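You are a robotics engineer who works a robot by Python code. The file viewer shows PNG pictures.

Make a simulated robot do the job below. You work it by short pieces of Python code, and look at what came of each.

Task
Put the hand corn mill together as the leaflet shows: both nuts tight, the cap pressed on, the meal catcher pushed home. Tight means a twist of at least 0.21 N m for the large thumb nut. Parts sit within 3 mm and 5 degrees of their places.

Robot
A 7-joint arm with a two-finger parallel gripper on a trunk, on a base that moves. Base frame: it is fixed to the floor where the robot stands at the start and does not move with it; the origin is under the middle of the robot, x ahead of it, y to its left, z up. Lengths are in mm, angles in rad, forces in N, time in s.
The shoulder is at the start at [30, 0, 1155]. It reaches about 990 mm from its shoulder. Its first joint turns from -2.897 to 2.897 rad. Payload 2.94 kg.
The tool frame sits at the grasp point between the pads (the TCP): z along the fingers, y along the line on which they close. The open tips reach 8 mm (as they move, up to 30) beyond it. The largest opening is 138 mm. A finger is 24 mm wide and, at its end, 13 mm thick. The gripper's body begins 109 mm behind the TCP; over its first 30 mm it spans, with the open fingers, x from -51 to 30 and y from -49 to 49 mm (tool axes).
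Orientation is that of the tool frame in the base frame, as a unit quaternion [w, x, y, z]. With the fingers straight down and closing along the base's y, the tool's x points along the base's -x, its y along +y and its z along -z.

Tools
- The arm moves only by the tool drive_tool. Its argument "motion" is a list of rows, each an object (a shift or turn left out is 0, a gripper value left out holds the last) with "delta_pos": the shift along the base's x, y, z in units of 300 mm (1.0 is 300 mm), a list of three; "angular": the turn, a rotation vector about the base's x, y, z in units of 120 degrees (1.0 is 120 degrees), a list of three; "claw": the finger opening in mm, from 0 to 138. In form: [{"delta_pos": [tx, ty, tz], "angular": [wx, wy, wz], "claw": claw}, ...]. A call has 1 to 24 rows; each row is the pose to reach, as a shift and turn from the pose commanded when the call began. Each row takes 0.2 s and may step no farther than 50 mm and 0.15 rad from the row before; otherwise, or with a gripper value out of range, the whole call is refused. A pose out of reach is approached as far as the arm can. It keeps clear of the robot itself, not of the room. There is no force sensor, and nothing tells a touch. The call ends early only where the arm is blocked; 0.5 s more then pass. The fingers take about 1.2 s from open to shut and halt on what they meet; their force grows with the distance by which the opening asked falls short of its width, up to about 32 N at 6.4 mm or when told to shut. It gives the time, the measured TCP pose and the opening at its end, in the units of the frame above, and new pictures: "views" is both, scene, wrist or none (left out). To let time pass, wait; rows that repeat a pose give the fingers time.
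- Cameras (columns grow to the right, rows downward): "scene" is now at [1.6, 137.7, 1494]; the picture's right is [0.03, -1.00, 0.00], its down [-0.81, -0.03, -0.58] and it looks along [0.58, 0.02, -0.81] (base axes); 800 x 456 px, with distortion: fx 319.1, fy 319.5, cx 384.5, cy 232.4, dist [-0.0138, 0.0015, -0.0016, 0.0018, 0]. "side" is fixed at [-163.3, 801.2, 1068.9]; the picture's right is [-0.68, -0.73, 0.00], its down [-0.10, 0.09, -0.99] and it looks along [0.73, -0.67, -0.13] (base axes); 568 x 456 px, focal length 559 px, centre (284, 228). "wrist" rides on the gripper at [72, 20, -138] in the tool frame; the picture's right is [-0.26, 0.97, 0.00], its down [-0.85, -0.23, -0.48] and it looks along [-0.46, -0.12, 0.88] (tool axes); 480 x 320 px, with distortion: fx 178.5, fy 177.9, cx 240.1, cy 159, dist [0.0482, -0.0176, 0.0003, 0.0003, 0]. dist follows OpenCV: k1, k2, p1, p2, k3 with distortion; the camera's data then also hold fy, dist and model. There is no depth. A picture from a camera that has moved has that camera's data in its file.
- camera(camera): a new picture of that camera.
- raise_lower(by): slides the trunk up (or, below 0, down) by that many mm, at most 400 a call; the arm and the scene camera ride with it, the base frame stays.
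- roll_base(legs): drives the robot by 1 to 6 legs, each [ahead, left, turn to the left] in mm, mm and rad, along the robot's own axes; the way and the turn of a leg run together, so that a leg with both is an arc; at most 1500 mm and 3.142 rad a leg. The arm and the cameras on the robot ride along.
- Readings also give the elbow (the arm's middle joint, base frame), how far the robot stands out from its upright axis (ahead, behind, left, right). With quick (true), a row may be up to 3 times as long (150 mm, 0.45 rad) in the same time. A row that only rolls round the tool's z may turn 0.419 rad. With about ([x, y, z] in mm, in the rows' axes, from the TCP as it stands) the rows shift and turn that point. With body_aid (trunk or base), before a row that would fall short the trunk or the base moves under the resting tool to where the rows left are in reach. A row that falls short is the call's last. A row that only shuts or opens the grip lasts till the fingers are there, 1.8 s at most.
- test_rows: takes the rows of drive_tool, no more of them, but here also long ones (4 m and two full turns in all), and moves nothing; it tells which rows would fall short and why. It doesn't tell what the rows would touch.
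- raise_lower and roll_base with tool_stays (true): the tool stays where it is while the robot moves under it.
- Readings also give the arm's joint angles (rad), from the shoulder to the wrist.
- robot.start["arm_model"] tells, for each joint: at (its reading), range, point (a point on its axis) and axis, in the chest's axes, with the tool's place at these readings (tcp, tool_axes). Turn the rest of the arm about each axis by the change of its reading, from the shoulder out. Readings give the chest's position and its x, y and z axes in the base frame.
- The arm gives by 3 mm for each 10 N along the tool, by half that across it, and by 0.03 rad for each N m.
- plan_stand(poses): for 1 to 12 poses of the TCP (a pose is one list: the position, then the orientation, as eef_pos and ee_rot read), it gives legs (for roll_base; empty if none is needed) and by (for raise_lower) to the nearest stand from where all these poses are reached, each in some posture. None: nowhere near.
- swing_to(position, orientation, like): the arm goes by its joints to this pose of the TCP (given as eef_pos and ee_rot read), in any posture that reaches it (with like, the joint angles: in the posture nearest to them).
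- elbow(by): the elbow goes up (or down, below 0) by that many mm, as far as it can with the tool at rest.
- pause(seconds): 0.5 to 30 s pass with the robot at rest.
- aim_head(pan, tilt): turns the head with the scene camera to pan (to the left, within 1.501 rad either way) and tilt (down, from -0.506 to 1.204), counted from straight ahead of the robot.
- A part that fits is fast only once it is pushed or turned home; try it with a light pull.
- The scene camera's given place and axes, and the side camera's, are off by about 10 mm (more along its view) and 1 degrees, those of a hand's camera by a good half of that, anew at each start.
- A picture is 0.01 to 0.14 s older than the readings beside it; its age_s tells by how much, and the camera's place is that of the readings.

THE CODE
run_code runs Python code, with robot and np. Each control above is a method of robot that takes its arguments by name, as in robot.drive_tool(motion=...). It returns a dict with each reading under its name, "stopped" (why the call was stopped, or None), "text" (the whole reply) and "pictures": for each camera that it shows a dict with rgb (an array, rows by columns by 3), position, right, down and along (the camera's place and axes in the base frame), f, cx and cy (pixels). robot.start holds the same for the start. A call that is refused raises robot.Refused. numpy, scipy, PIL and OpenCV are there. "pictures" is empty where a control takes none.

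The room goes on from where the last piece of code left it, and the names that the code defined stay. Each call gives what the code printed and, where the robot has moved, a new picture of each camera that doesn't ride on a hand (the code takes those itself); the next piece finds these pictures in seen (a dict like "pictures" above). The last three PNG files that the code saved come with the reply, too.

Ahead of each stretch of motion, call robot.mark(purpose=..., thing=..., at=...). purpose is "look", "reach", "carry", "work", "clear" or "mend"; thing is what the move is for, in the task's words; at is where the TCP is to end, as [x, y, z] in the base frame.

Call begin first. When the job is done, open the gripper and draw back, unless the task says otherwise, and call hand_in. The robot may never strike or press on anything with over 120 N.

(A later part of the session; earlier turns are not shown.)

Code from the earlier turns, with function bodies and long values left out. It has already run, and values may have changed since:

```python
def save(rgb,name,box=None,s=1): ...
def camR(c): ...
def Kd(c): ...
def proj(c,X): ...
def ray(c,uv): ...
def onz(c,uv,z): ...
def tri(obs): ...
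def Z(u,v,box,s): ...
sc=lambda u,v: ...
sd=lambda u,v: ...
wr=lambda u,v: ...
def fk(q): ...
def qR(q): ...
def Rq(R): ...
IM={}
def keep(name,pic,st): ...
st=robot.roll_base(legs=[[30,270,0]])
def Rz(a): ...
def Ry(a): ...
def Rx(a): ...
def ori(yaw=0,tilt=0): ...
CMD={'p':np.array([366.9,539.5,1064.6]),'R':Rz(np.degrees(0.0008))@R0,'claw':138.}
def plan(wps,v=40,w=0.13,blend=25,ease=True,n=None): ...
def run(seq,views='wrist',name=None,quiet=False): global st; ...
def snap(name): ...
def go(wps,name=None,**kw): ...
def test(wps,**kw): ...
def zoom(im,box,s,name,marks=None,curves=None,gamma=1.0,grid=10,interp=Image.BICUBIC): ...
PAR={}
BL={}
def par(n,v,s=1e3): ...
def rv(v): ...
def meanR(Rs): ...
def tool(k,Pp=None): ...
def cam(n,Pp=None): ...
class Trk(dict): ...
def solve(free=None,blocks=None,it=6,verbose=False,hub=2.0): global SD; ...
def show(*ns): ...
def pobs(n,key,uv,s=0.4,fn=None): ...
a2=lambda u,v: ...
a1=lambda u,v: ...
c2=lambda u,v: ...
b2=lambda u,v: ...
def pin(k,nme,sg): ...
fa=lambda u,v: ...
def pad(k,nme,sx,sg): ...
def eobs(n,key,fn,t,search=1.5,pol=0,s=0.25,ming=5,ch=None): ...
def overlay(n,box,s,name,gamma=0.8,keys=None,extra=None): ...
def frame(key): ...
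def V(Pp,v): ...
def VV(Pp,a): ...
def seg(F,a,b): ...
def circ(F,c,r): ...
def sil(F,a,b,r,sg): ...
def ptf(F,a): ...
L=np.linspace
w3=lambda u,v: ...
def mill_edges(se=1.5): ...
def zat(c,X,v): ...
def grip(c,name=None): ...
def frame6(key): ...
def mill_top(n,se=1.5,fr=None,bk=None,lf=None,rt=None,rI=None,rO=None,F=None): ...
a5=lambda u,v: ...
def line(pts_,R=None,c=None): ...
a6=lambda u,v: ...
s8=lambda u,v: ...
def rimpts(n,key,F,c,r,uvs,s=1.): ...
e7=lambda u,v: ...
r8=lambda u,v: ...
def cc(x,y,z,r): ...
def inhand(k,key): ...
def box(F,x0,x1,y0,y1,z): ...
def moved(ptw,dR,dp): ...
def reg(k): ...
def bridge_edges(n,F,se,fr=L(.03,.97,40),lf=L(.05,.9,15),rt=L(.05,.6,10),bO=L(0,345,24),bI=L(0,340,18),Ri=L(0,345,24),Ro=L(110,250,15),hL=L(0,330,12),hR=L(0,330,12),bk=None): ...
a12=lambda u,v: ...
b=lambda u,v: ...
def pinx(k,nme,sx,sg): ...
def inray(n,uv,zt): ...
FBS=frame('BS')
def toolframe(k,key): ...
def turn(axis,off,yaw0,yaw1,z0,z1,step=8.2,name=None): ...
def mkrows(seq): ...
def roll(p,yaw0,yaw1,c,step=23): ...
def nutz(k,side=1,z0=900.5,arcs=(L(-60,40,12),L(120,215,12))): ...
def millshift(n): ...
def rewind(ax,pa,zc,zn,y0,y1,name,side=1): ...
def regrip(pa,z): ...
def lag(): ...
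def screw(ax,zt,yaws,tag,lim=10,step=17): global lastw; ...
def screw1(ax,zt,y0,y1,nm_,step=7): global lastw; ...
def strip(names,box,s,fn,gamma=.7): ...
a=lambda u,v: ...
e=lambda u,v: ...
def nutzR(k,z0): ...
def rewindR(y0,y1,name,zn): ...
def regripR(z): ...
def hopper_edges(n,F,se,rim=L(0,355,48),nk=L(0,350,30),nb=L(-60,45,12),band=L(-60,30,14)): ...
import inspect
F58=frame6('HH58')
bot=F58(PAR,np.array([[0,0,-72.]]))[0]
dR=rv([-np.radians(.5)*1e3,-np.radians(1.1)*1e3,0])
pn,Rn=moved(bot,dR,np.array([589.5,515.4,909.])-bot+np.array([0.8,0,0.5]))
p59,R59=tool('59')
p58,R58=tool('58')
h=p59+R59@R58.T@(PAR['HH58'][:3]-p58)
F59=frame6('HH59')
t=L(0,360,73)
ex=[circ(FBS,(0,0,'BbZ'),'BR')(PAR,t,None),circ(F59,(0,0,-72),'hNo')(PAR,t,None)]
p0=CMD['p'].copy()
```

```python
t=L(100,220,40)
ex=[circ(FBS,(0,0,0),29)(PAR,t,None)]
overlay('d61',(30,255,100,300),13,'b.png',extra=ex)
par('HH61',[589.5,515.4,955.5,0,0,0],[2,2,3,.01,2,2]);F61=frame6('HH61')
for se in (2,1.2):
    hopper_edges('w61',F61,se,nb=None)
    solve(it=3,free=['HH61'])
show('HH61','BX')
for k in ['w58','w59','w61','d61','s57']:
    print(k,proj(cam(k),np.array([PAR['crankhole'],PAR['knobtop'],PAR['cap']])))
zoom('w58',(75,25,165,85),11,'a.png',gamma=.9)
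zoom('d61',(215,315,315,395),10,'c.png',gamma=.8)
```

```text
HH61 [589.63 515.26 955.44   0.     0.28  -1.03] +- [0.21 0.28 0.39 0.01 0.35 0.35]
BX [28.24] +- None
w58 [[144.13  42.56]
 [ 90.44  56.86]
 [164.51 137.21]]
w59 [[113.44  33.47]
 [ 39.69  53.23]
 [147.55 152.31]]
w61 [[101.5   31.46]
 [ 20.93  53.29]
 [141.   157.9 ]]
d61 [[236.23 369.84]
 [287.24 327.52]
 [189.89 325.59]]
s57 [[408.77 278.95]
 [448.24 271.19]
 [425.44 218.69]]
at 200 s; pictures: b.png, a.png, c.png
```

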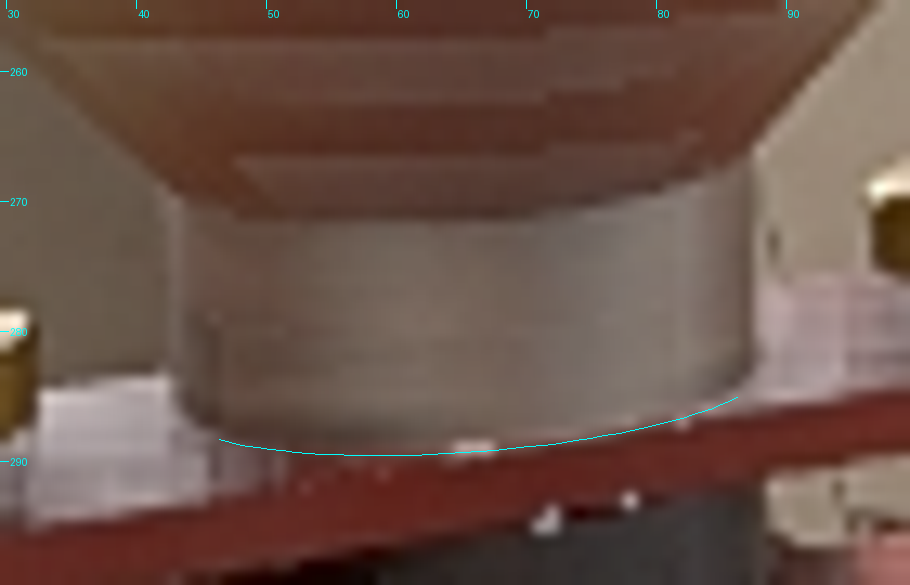

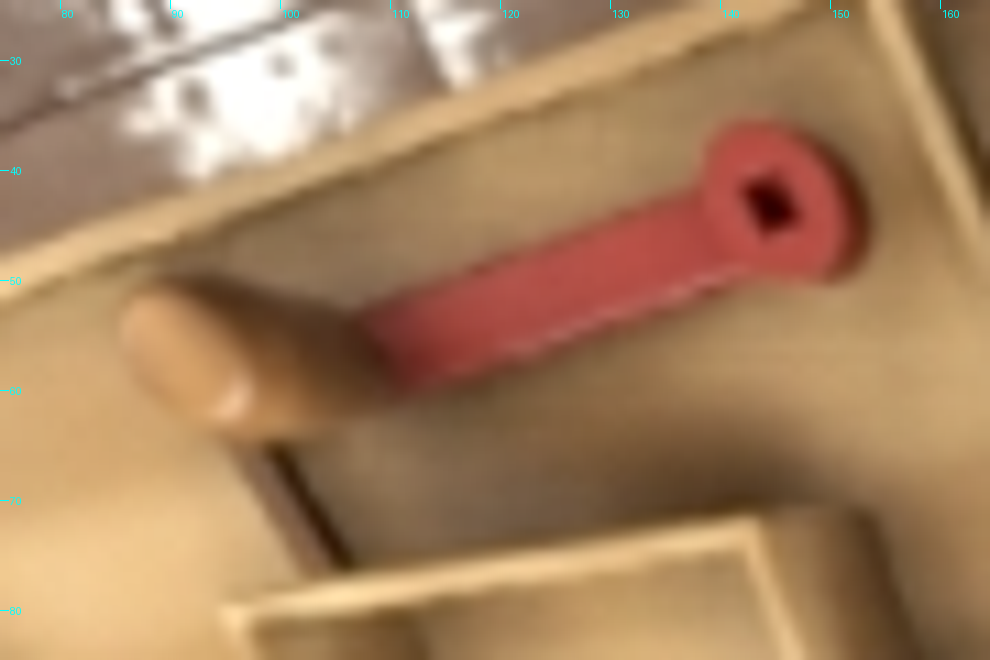

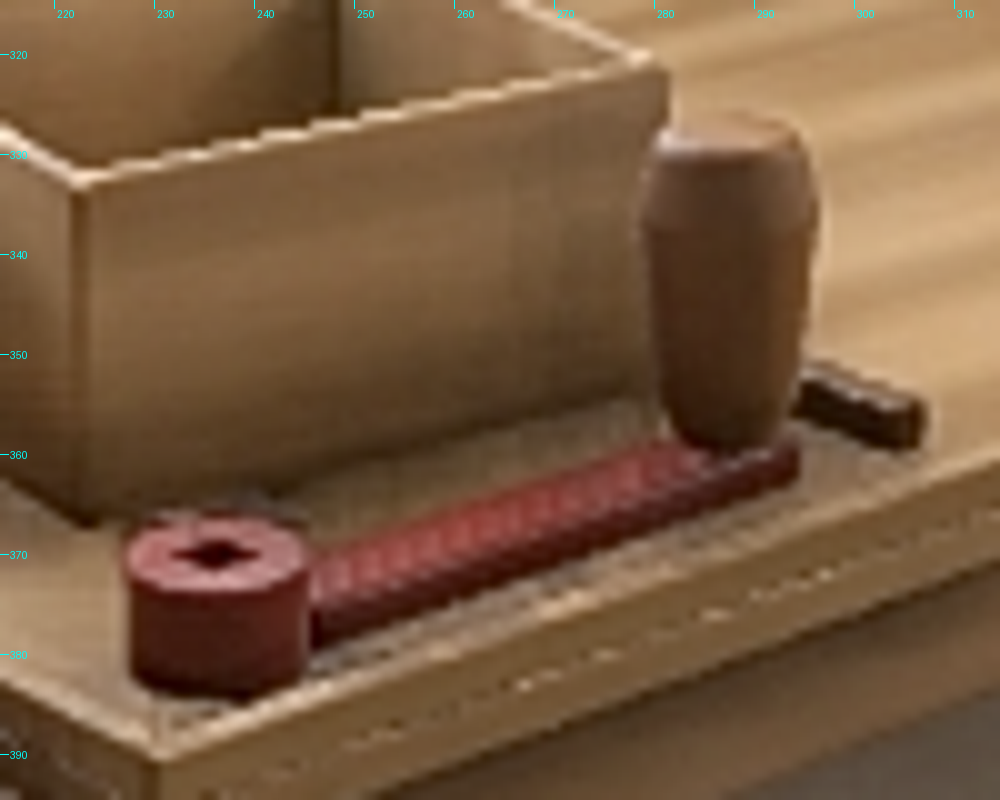

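```python
par('CK',[427,347,765,-88.4,0,0],[5,5,5,5,3,3]);FCK=frame6('CK')
par('kR',[12.5],3);par('kH',[-17],4);par('kW',[8],3);par('kZt',[-10],4);par('kZb',[-16],4);par('kL',[106],6);par('kS',[4.4],1);par('kD',[98],5);par('kT',[38],4);par('kKr',[13],3)
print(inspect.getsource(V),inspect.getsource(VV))
ims=[k for k in IM if k[0]=='w' and 'T'+k[1:] in PAR]
for k in ims:
    c=cam(k);uv=proj(c,np.array([PAR['crankhole'],PAR['knobtop']]));d=(PAR['crankhole']-c['position'])
    if d@c['along']>0 and (5<uv[:,0]).all() and (uv[:,0]<475).all() and (5<uv[:,1]).all() and (uv[:,1]<270).all(): print(k,uv.round(0).tolist(),np.linalg.norm(d).round(0),c['position'].round(0))
```

```text
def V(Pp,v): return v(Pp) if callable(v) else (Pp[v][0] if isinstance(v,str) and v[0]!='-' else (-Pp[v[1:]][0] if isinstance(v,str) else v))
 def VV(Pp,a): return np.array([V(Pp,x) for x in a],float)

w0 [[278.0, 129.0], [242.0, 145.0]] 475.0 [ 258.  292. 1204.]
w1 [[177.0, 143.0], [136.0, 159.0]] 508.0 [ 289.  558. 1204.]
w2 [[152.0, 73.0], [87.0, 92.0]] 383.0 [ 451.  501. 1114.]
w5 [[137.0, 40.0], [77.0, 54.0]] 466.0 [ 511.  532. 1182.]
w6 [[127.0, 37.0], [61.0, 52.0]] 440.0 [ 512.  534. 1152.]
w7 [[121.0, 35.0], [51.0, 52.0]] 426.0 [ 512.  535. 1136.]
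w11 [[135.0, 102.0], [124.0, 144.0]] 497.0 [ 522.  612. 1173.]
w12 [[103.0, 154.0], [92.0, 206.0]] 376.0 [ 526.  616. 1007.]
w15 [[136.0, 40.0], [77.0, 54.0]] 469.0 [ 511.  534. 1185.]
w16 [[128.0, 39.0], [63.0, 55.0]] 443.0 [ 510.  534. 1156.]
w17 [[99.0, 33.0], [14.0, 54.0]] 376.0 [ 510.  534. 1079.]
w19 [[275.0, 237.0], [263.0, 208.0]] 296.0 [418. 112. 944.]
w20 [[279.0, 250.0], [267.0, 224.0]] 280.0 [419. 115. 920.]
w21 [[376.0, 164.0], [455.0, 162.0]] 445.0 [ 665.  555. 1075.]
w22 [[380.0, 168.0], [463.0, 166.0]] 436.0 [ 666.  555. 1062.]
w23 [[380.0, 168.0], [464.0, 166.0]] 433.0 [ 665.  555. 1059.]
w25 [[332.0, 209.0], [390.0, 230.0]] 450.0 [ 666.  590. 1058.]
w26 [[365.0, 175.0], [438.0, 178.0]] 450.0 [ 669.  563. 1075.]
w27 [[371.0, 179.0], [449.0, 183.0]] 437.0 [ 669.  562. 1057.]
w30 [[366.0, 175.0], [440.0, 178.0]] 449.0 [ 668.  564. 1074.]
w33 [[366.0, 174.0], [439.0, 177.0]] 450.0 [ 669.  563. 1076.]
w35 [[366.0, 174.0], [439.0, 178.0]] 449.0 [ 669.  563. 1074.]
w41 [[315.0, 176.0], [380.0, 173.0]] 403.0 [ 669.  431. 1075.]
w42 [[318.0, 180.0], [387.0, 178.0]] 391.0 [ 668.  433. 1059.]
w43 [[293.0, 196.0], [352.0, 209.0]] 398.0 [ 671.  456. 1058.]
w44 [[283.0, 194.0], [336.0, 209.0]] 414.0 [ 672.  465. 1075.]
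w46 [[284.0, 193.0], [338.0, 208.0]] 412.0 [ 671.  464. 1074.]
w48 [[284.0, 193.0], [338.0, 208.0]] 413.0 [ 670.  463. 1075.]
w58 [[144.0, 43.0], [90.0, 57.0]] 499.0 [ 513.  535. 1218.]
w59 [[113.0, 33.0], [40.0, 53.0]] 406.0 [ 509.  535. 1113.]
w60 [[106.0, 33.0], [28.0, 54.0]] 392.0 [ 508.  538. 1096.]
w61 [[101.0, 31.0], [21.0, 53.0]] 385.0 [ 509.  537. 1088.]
at 200 s; pictures: none, as the robot has not moved
```

```python
def crank_edges(n,F,se,hub=True,arm=True,hole=True,hubt=None):
    c=cam(n);m=F(PAR,np.array([[0,0,0],[1,0,0],[0,1,0.]]));d=c['position']-m[0];lx,ly=d@(m[1]-m[0]),d@(m[2]-m[0])
    az=np.degrees(np.arctan2(ly,lx));sg=1 if ly>0 else -1
    red=[1,-.8,-.2]
    if hub:
        tt=L(az+100,az+260,12) if hubt is None else hubt
        tt=np.array([x for x in tt if abs((x+180)%360-180)>50])
        eobs(n,'khub',circ(F,(0,0,0),'kR'),tt,search=se,s=.3,ch=red)
        tt=np.array([x for x in L(az-75,az+75,10) if abs((x+180)%360-180)>50])
        if len(tt)>2: eobs(n,'kbot',circ(F,(0,0,'kH'),'kR'),tt,search=se,s=.4)
    if arm:
        far='-kW' if sg>0 else 'kW';near='kW' if sg>0 else '-kW'
        eobs(n,'kfar',seg(F,(25,far,'kZt'),(75,far,'kZt')),L(0,1,12),search=se,s=.3,ch=red)
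        eobs(n,'knear',seg(F,(22,near,'kZb'),(78,near,'kZb')),L(0,1,12),search=se,s=.4,ch=red)
    if hole:
        for i,(a,b) in enumerate([(('kS','kS'),('kS','-kS')),(('kS','-kS'),('-kS','-kS')),(('-kS','-kS'),('-kS','kS')),(('-kS','kS'),('kS','kS'))]):
            eobs(n,'kh%d'%i,seg(F,a+(0,),b+(0,)),L(.25,.75,3),search=min(se,1.5),s=.3)
kims=['w2','w12','w17','w20','w23','w42','w43','w58','w59','w61']
KP=['CK','kR','kH','kW','kZt','kZb','kS']
for se in (2.5,1.8,1.2):
    for n in kims: crank_edges(n,FCK,se)
    n='d61'
    crank_edges(n,FCK,se,hole=False,arm=False)
    eobs(n,'ksl',sil(FCK,(0,0,-3),(0,0,-13),'kR',1),L(0,1,5),search=se);eobs(n,'ksr',sil(FCK,(0,0,-2),(0,0,-7),'kR',-1),L(0,1,4),search=se)
    eobs(n,'knt',circ(FCK,(0,0,0),'kR'),L(180,300,8),search=se)
    eobs(n,'kfar',seg(FCK,(25,'kW','kZt'),(85,'kW','kZt')),L(0,1,12),search=se)
    eobs(n,'knear',seg(FCK,(15,'-kW','kZb'),(100,'-kW','kZb')),L(0,1,14),search=se)
    eobs(n,'knearT',seg(FCK,(15,'-kW','kZt'),(80,'-kW','kZt')),L(0,1,14),search=se)
    solve(it=4,free=KP,blocks=[k for k in BL if isinstance(k,tuple) and str(k[1]).startswith('k') and k[1]!='knobtop'])
show(*KP)
overlay('d61',(215,315,315,395),10,'c.png',keys='k')
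overlay('w20',(245,205,305,270),14,'a.png',keys='k')
overlay('w2',(75,55,175,110),10,'b.png',keys='k')
```

```text
CK [427.43 346.31 763.11 -89.53   0.36   0.13] +- [0.06 0.07 0.08 0.11 0.24 0.42]
kR [12.53] +- [0.06]
kH [-16.46] +- [0.23]
kW [6.49] +- [0.07]
kZt [-9.29] +- [0.27]
kZb [-15.21] +- [0.33]
kS [4.45] +- [0.05]
at 200 s; pictures: c.png, a.png, b.png
```

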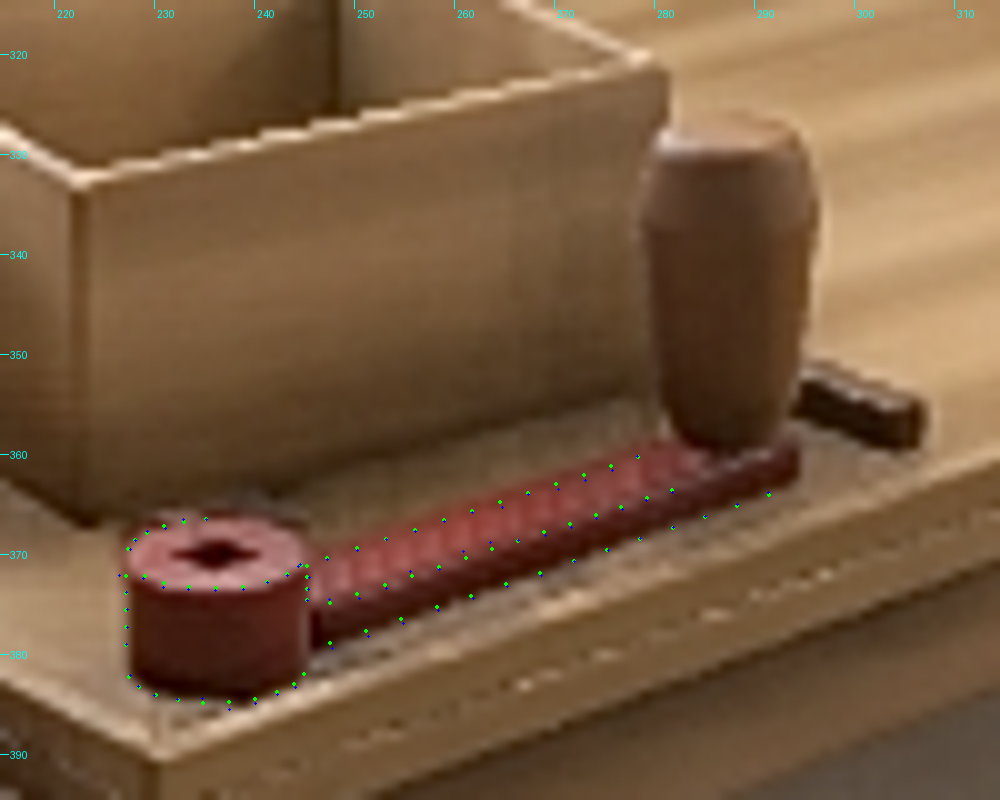

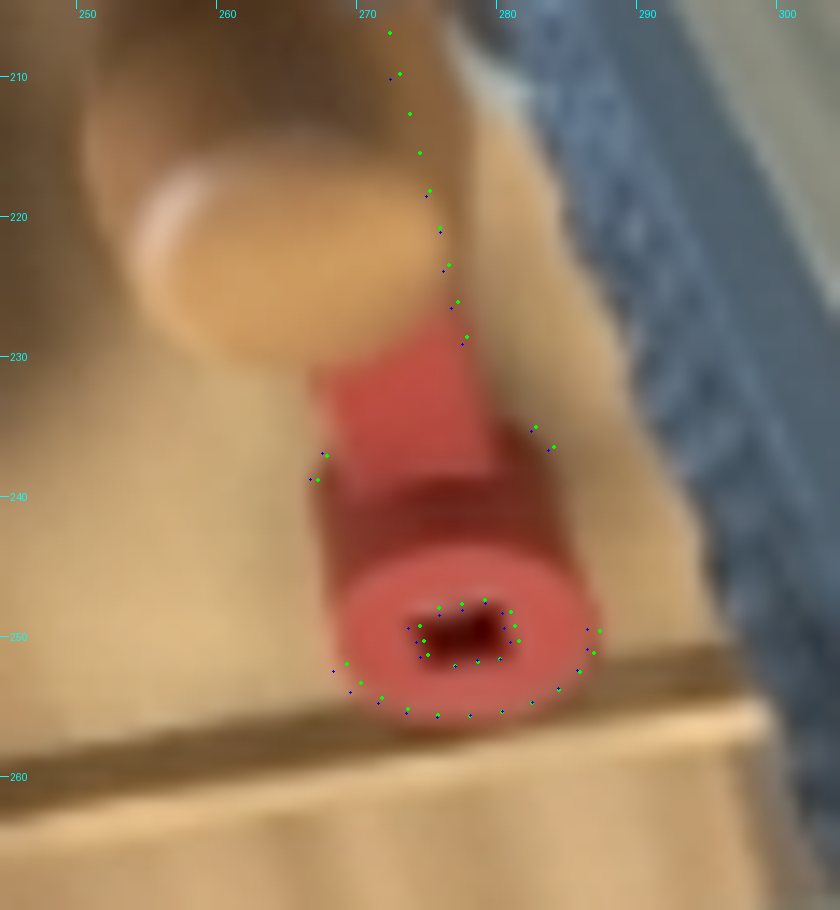

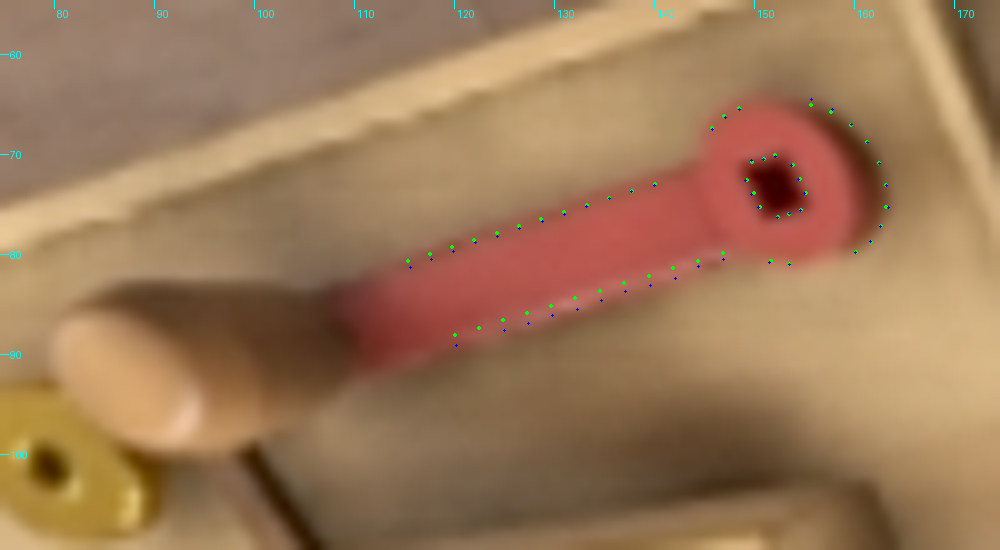

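```python
robot.mark(purpose='clear',thing='hopper',at=[588.,516.,1020.])
p0=CMD['p'].copy()
run([(p0+[0.7,-0.9,2.5],CMD['R'],0),(p0+[0.7,-0.9,2.5],CMD['R'],138)],views='none')
print(st['gripper_width'])
```

```text
t 200.8 cmd [589.   516.55 949.37] err [ 0.6  -0.85 -0.07] rot(mrad) [-1.25 -4.81 -1.99] grip 137.9 q [-0.714, 0.799, -0.415, 1.415, 0.333, 0.981, 0.229] chestz 1154.2 stopped None
137.9
at 201 s; pictures: scene, side
```

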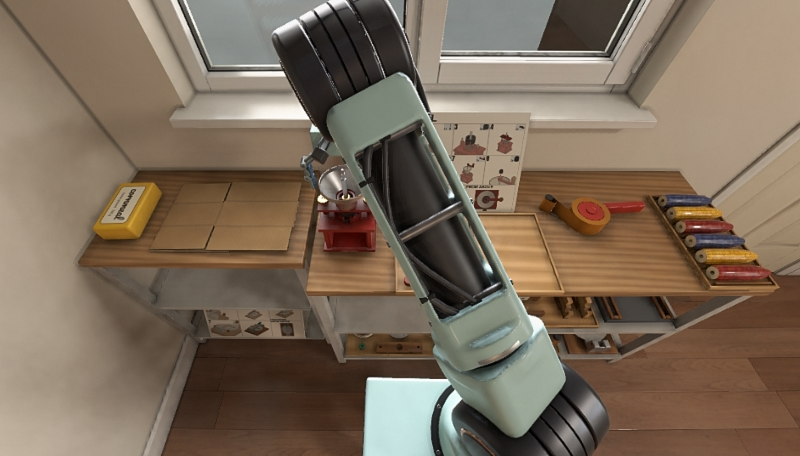

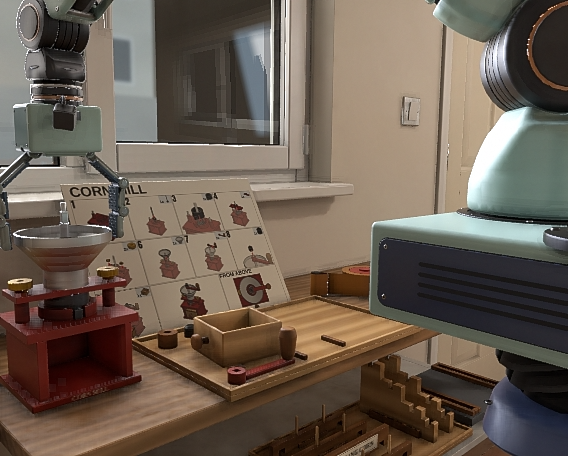

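```python
w=robot.camera(camera='wrist');print(w.keys())
```

```text
dict_keys(['stopped', 'text', 'taken', 'pictures'])
at 201 s; pictures: none, as the robot has not moved
```

```python
snap('62');reg('62')
robot.mark(purpose='reach',thing='crank',at=[427.4,346.3,783.5])
Rk=ori(0)
wps=[((589,516.3,1022),None,138),((530,465,1025),Rk,138),((430,350,930),Rk,60),((427.4,346.3,860),Rk,38),((427.4,346.3,805),Rk,38)]
seq=plan(wps,blend=25)
for s_ in seq: print(s_[0].round(0),round(s_[2]))
run(seq,name='63');reg('63')
zoom('w63',(0,0,480,320),2,'a.png',grid=40,gamma=.8)
zoom('d63',(190,290,320,400),8,'b.png',gamma=.8)
zoom('w62',(215,150,265,215),14,'c.png',gamma=1.0)
```

```text
[589. 516. 972.] 138
[ 588.  515. 1008.] 138
[ 569.  499. 1023.] 138
[ 541.  474. 1024.] 138
[ 517.  450. 1012.] 128
[496. 425. 992.] 111
[474. 401. 972.] 95
[453. 377. 952.] 78
[435. 355. 930.] 62
[429. 348. 896.] 49
[428. 347. 858.] 38
[427. 346. 820.] 38
[427. 346. 805.] 38
t 203.9 cmd [427.4 346.3 805. ] err [-1.   0.7  1. ] rot(mrad) [ 0. -4. -4.] grip 37.5 q [-0.394, 0.703, -0.202, 2.206, 0.508, 0.272, -0.251] chestz 1154.2 stopped None
at 204 s; pictures: scene, side, a.png, b.png, c.png
```

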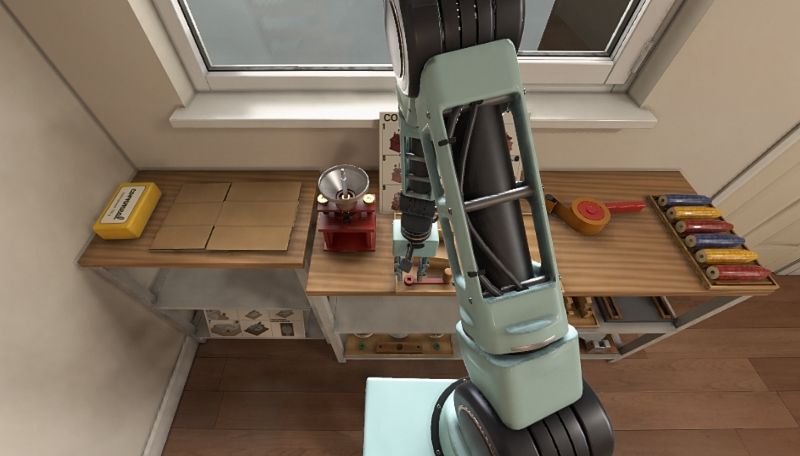

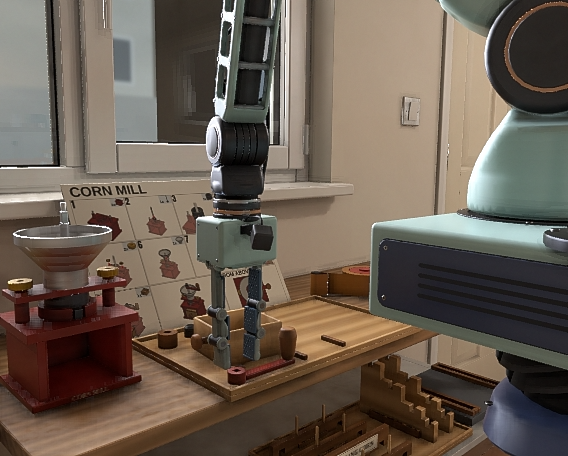

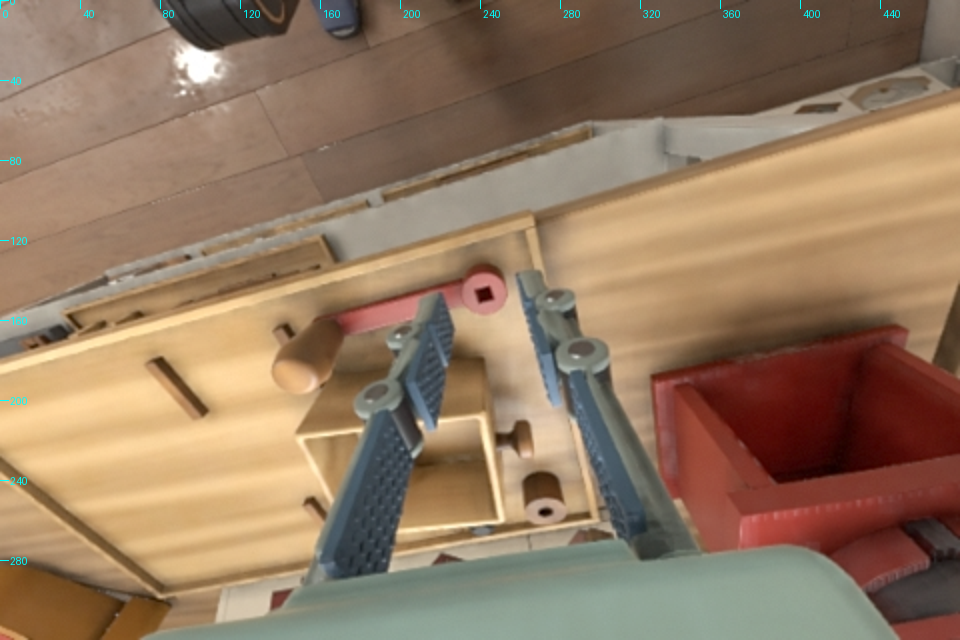

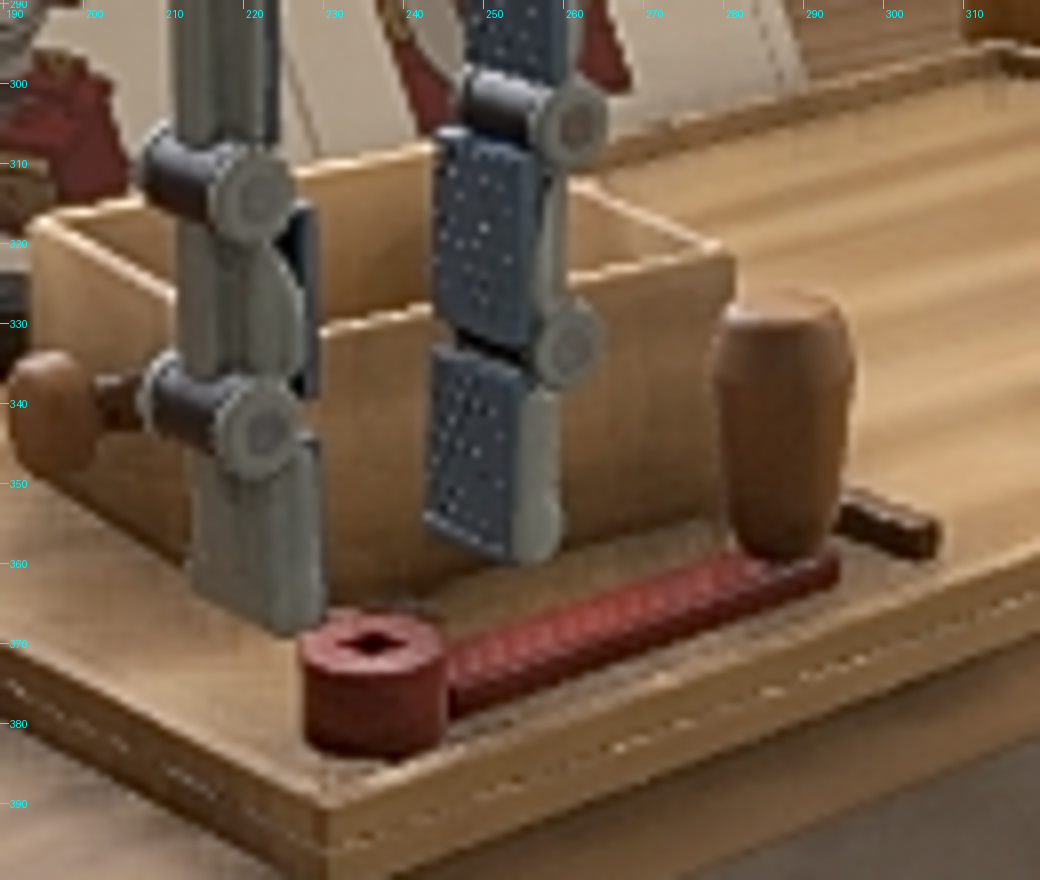

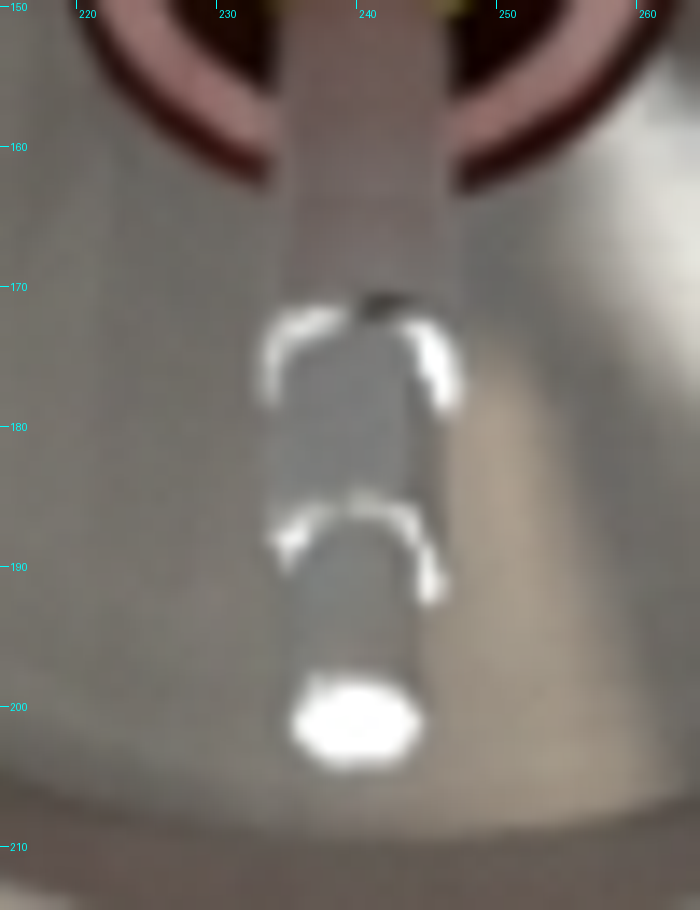

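```python
for se in (2,1.2):
    crank_edges('w63',FCK,se,arm=False)
    eobs('w63','kfar',seg(FCK,(40,'-kW','kZt'),(80,'-kW','kZt')),L(0,1,10),search=se,s=.3,ch=[1,-.8,-.2])
    eobs('w63','knear',seg(FCK,(45,'kW','kZt'),(80,'kW','kZt')),L(0,1,10),search=se,s=.3,ch=[1,-.8,-.2])
    solve(it=4,free=KP+['T63'],blocks=[k for k in BL if isinstance(k,tuple) and str(k[1]).startswith('k') and k[1]!='knobtop'])
show(*KP,'T63');p63,R63=tool('63');print(p63,PAR['CK'][:3]-p63)
p,R=tool('63')
pads=[[p+R@np.array(x) for x in [(-11.5,s*18.75,-4),(-11.5,s*18.75,28.7),(11.5,s*18.75,28.7),(11.5,s*18.75,-4)]] for s in (1,-1)]
overlay('w63',(150,110,290,200),7,'a.png',keys='k',extra=pads)
overlay('d63',(200,320,280,400),11,'b.png',keys='k',extra=pads)
```

```text
CK [427.43 346.3  763.09 -89.45   0.3    0.32] +- [0.06 0.07 0.08 0.1  0.24 0.39]
kR [12.59] +- [0.06]
kH [-16.48] +- [0.22]
kW [6.46] +- [0.07]
kZt [-9.26] +- [0.26]
kZb [-15.31] +- [0.33]
kS [4.5] +- [0.05]
T63 [-0.5  -0.07 -0.75  0.22  0.1  -0.66] +- [0.28 0.16 0.6  1.29 1.29 1.24]
[425.97 346.37 804.97] [  1.46  -0.07 -41.88]
at 204 s; pictures: a.png, b.png
```

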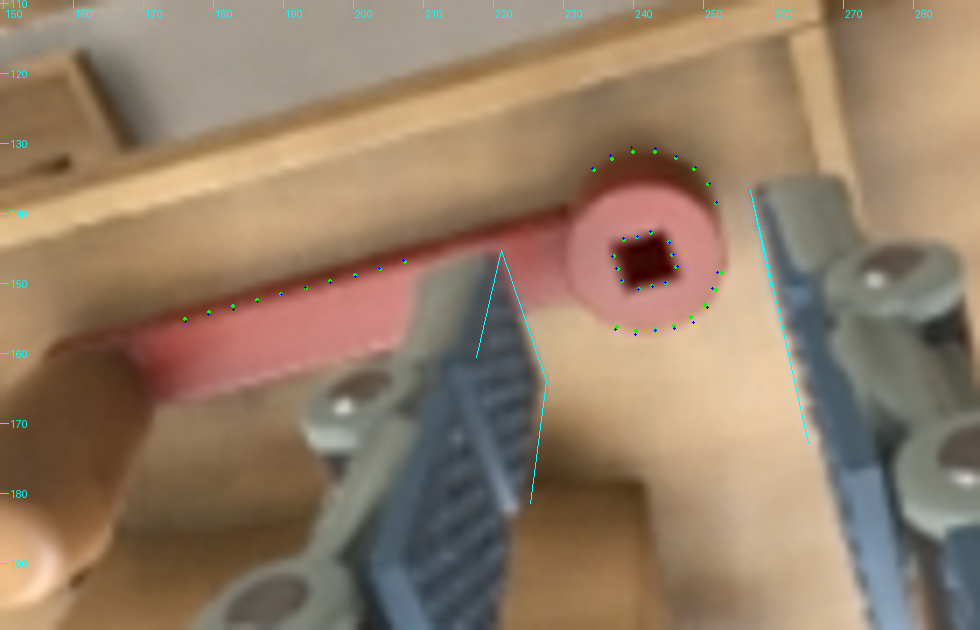

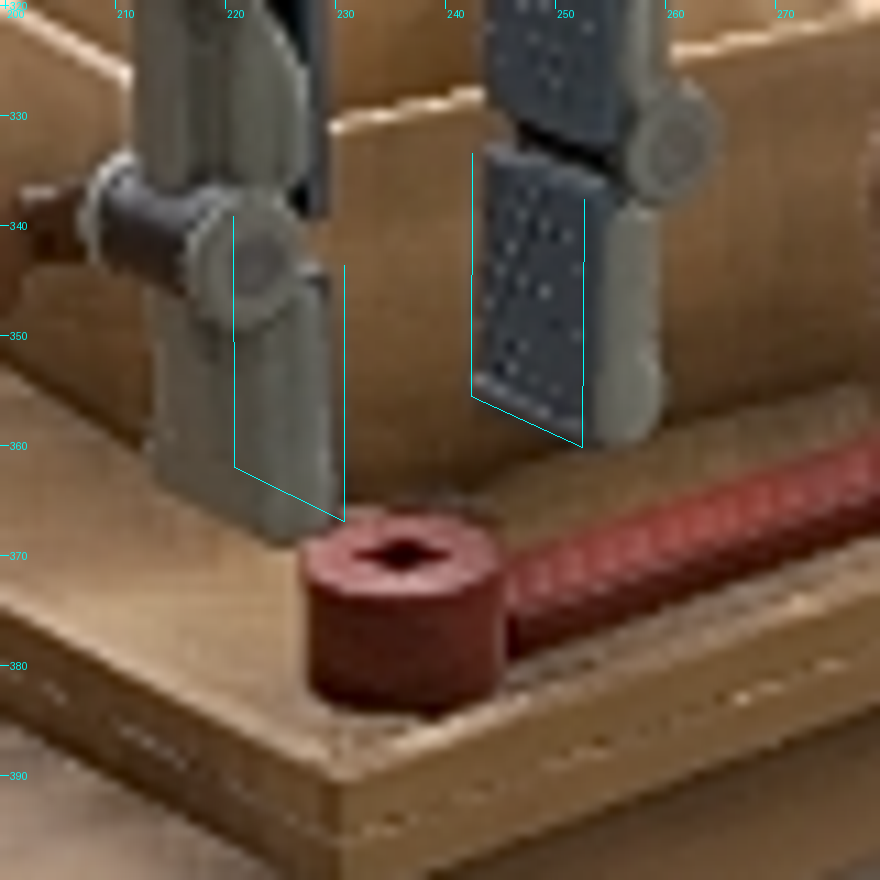

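```python
p1=CMD['p']+np.array([1.4,0,-21.6])
run([(p1+[0,0,10],Rk,38),(p1+[0,0,2.5],Rk,38),(p1,Rk,38),(p1,Rk,0)],name='64');reg('64')
zoom('w64',(150,110,290,200),7,'a.png',gamma=.8)
zoom('d64',(200,320,300,400),10,'b.png',gamma=.8)
```

```text
t 205.3 cmd [428.8 346.3 783.4] err [0.8 0.8 0.7] rot(mrad) [-2.  0. -4.] grip 26.1 q [-0.365, 0.763, -0.168, 2.182, 0.52, 0.234, -0.262] chestz 1154.2 stopped None
at 205 s; pictures: scene, side, a.png, b.png
```

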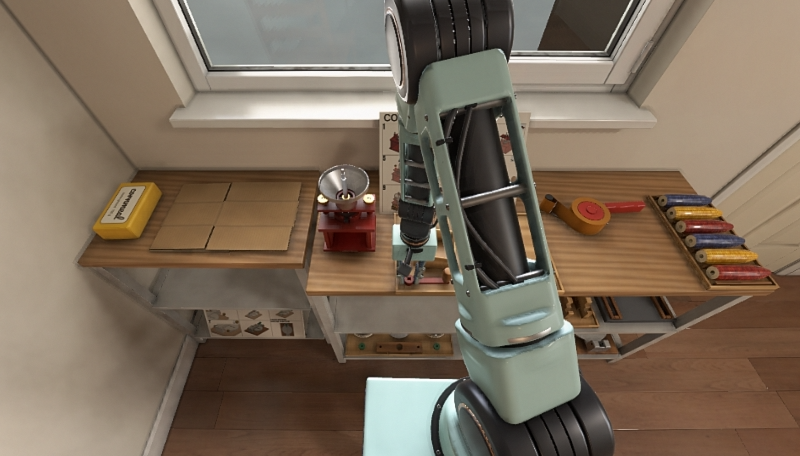

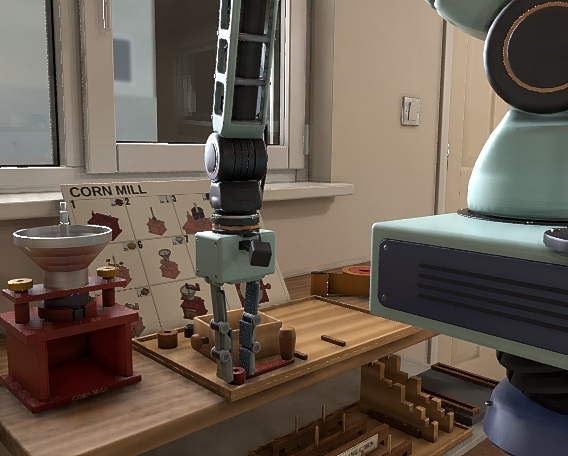

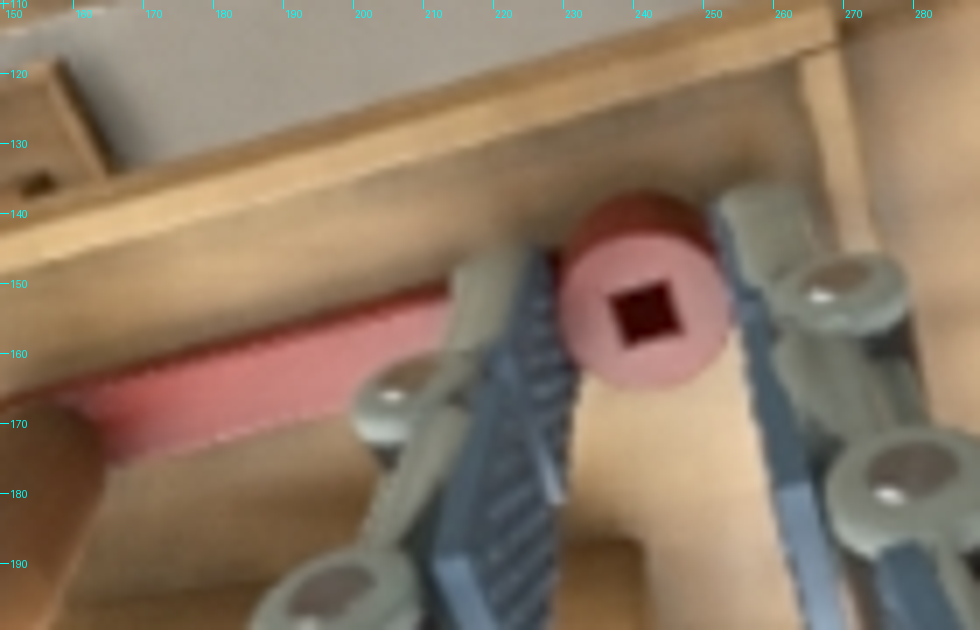

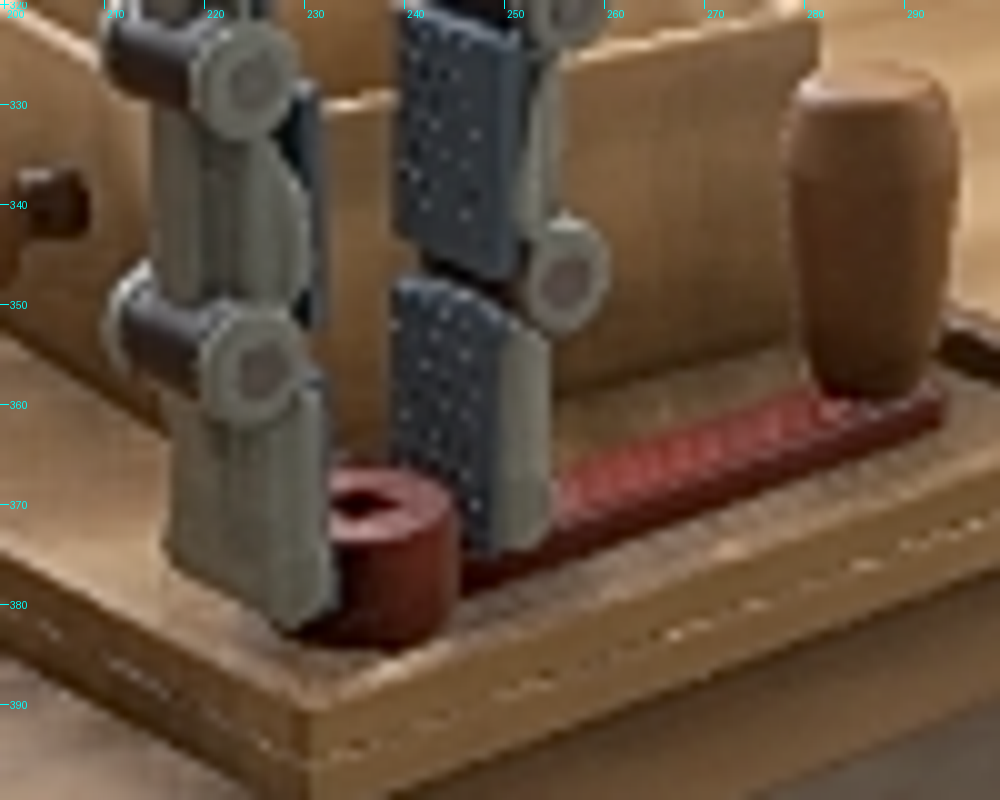

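```python
robot.mark(purpose='carry',thing='crank',at=[589.5,515.6,1002.])
p0=CMD['p'].copy()
wps=[(p0+[0,0,90],None,None),((475,400,1045),None,None),((580,505,1056),ori(0.5),None),((589.3,515.8,1042),ori(0.5),None)]
seq=plan(wps,blend=25,v=35)
run(seq,name='65');reg('65')
zoom('w65',(130,100,290,210),6,'a.png',gamma=.8)
zoom('d65',(30,130,150,240),9,'b.png',gamma=.8)
```

```text
t 208.6 cmd [ 589.3  515.8 1042. ] err [-0.2 -0.1 -0.3] rot(mrad) [ 5.98  4.03 -6.73] grip 26.1 q [-0.71, 0.702, -0.452, 1.306, 0.312, 1.204, 0.236] chestz 1154.7 stopped None
at 209 s; pictures: scene, side, a.png, b.png
```

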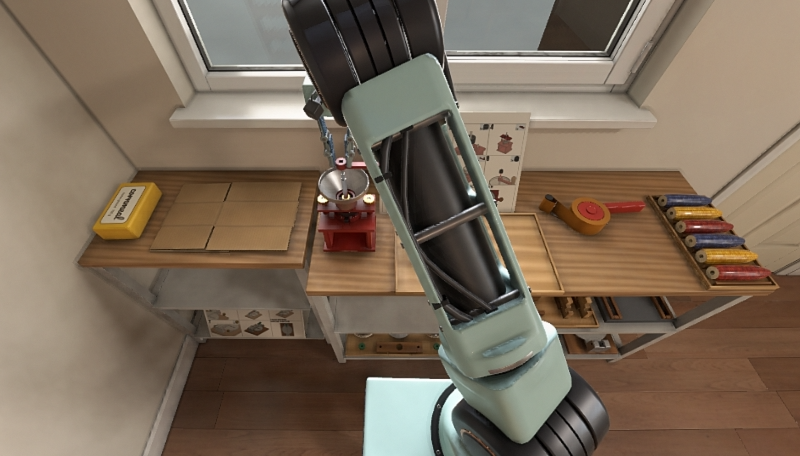

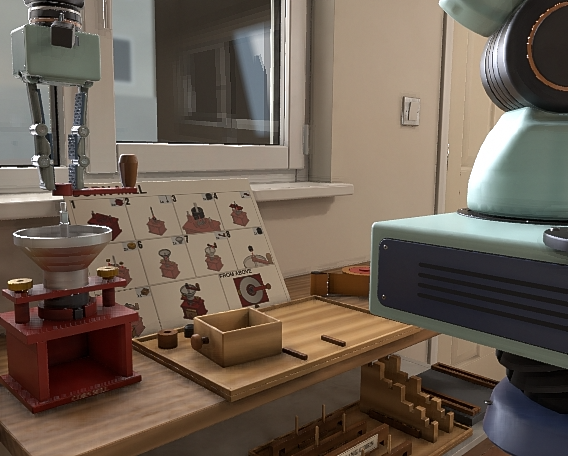

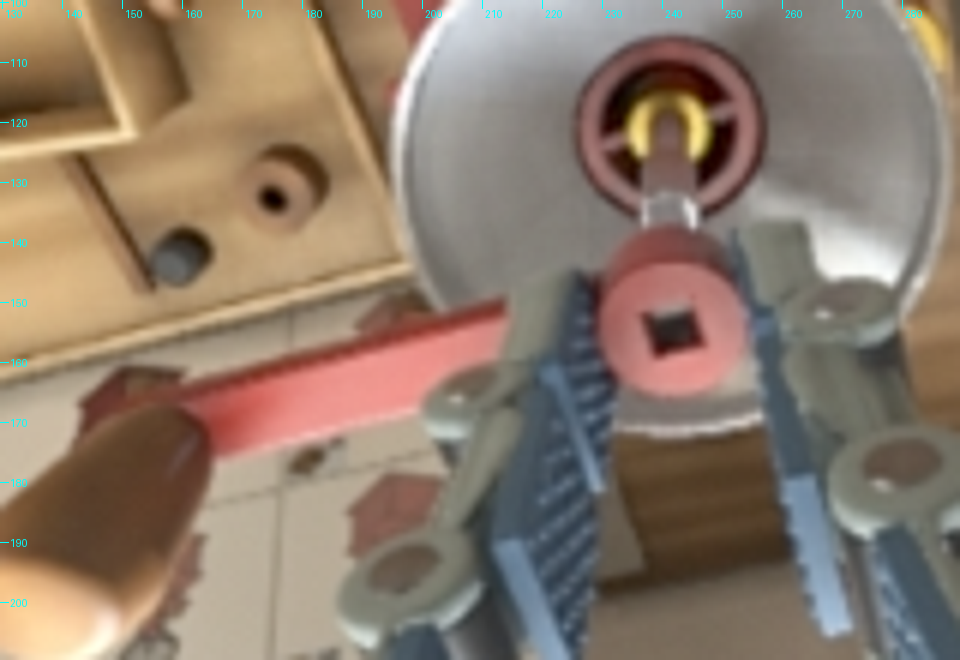

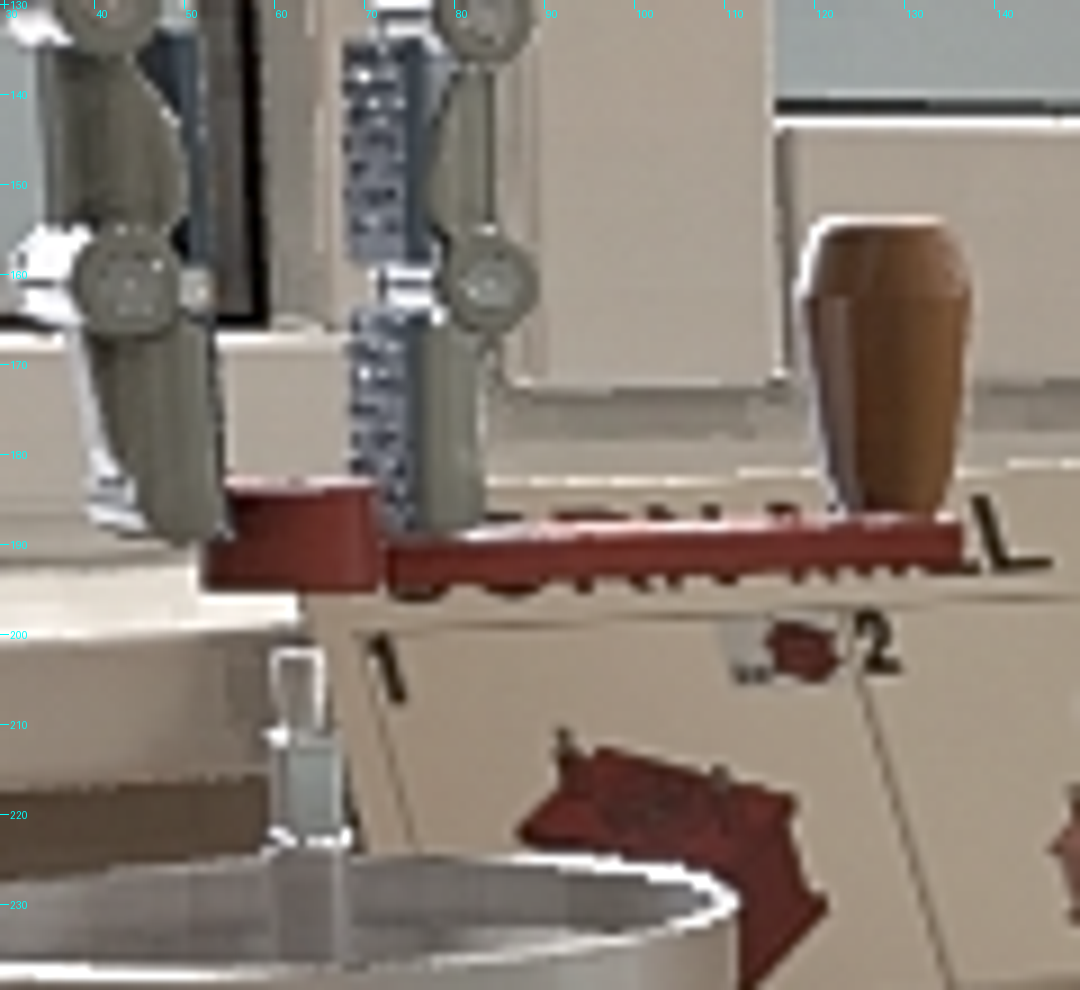

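```python
red=[1,-.8,-.2]
p65,R65=tool('65')
par('CH65',list(p65+[-1.5,0,-20.5])+[-89.2,0,0],[3,3,3,3,2,2]);FC=frame6('CH65')
def crank_hand(k,F,se,side=True):
    n='w'+k
    crank_edges(n,F,se,arm=False,hub=False)
    eobs(n,'khub',circ(F,(0,0,0),'kR'),L(50,130,8),search=se,s=.3,ch=red)
    eobs(n,'khub2',circ(F,(0,0,0),'kR'),L(225,315,8),search=se,s=.3)
    eobs(n,'kbot',circ(F,(0,0,'kH'),'kR'),L(215,295,8),search=se,s=.4,ch=red)
    eobs(n,'kfar',seg(F,(32,'-kW','kZt'),(80,'-kW','kZt')),L(0,1,10),search=se,s=.3)
    eobs(n,'kfarB',seg(F,(32,'-kW','kZb'),(80,'-kW','kZb')),L(0,1,10),search=se,s=.3,ch=red)
    eobs(n,'knear',seg(F,(45,'kW','kZt'),(80,'kW','kZt')),L(0,1,10),search=se,s=.3,ch=red)
    if side:
        n='d'+k
        eobs(n,'ksl',sil(F,(0,0,-11),(0,0,-15),'kR',-1),L(0,1,4),search=se);eobs(n,'ksr',sil(F,(0,0,-1),(0,0,-7),'kR',1),L(0,1,4),search=se)
        eobs(n,'kb',circ(F,(0,0,'kH'),'kR'),L(190,300,8),search=se)
        eobs(n,'knear',seg(F,(15,'-kW','kZb'),(100,'-kW','kZb')),L(0,1,20),search=se,ch=red)
        eobs(n,'knearT',seg(F,(35,'-kW','kZt'),(100,'-kW','kZt')),L(0,1,14),search=se,ch=red)
def boss(k,se):
    n='w'+k
    eobs(n,'bo',circ(FBS,(0,0,'BbZ'),'BR'),L(40,290,22),search=se,s=.3)
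    eobs(n,'bi',circ(FBS,(0,0,'BbZ'),'BRi'),L(40,290,22),search=se,s=.3)
    eobs(n,'bb',circ(FBS,(0,0,'BbZ'),'BbO'),L(110,220,8),search=se,s=.4)
par('TIP',[589,515.6,994.6],3)
pobs('w62','TIP',(240.0,201.1),.4);pobs('d65','TIP',(62.6,201.9),.3)
par('SHO',[589,515.6,966.6],3)
for se in (2,1.2):
    crank_hand('65',FC,se);boss('65',se);boss('62',se)
    solve(it=4,free=['CH65','T65','T62','TIP'])
show('CH65','T65','T62','TIP','BS','BR','BRi');print(FC(PAR,np.array([[0,0,-16.]])))
print(PAR['CH65'][:3]-tool('65')[0])
sh=[np.array([PAR['TIP'],PAR['TIP']-[0,0,90]])]
overlay('w65',(150,100,280,190),8,'a.png',extra=sh)
overlay('d65',(40,170,145,230),10,'b.png',extra=sh)
overlay('w62',(210,115,270,210),10,'c.png',extra=sh)
```

```text
CH65 [ 589.88  514.85 1020.29  -91.36   -0.45    1.35] +- [0.3  0.16 0.17 0.2  0.15 0.68]
T65 [ 0.01 -0.8  -0.51  1.42 -0.82  0.01] +- [0.27 0.17 0.56 1.13 1.24 1.3 ]
T62 [-0.44  0.23 -0.31  0.11  0.08 -0.  ] +- [0.25 0.15 0.57 1.26 1.29 1.3 ]
TIP [590.4  514.96 994.45] +- [0.65 0.31 0.44]
BS [589.59 515.39 880.89   1.17] +- None
BR [23.72] +- None
BRi [18.73] +- None
[[ 589.5   514.72 1004.3 ]]
[  0.51  -0.01 -21.18]
at 209 s; pictures: a.png, b.png, c.png
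```

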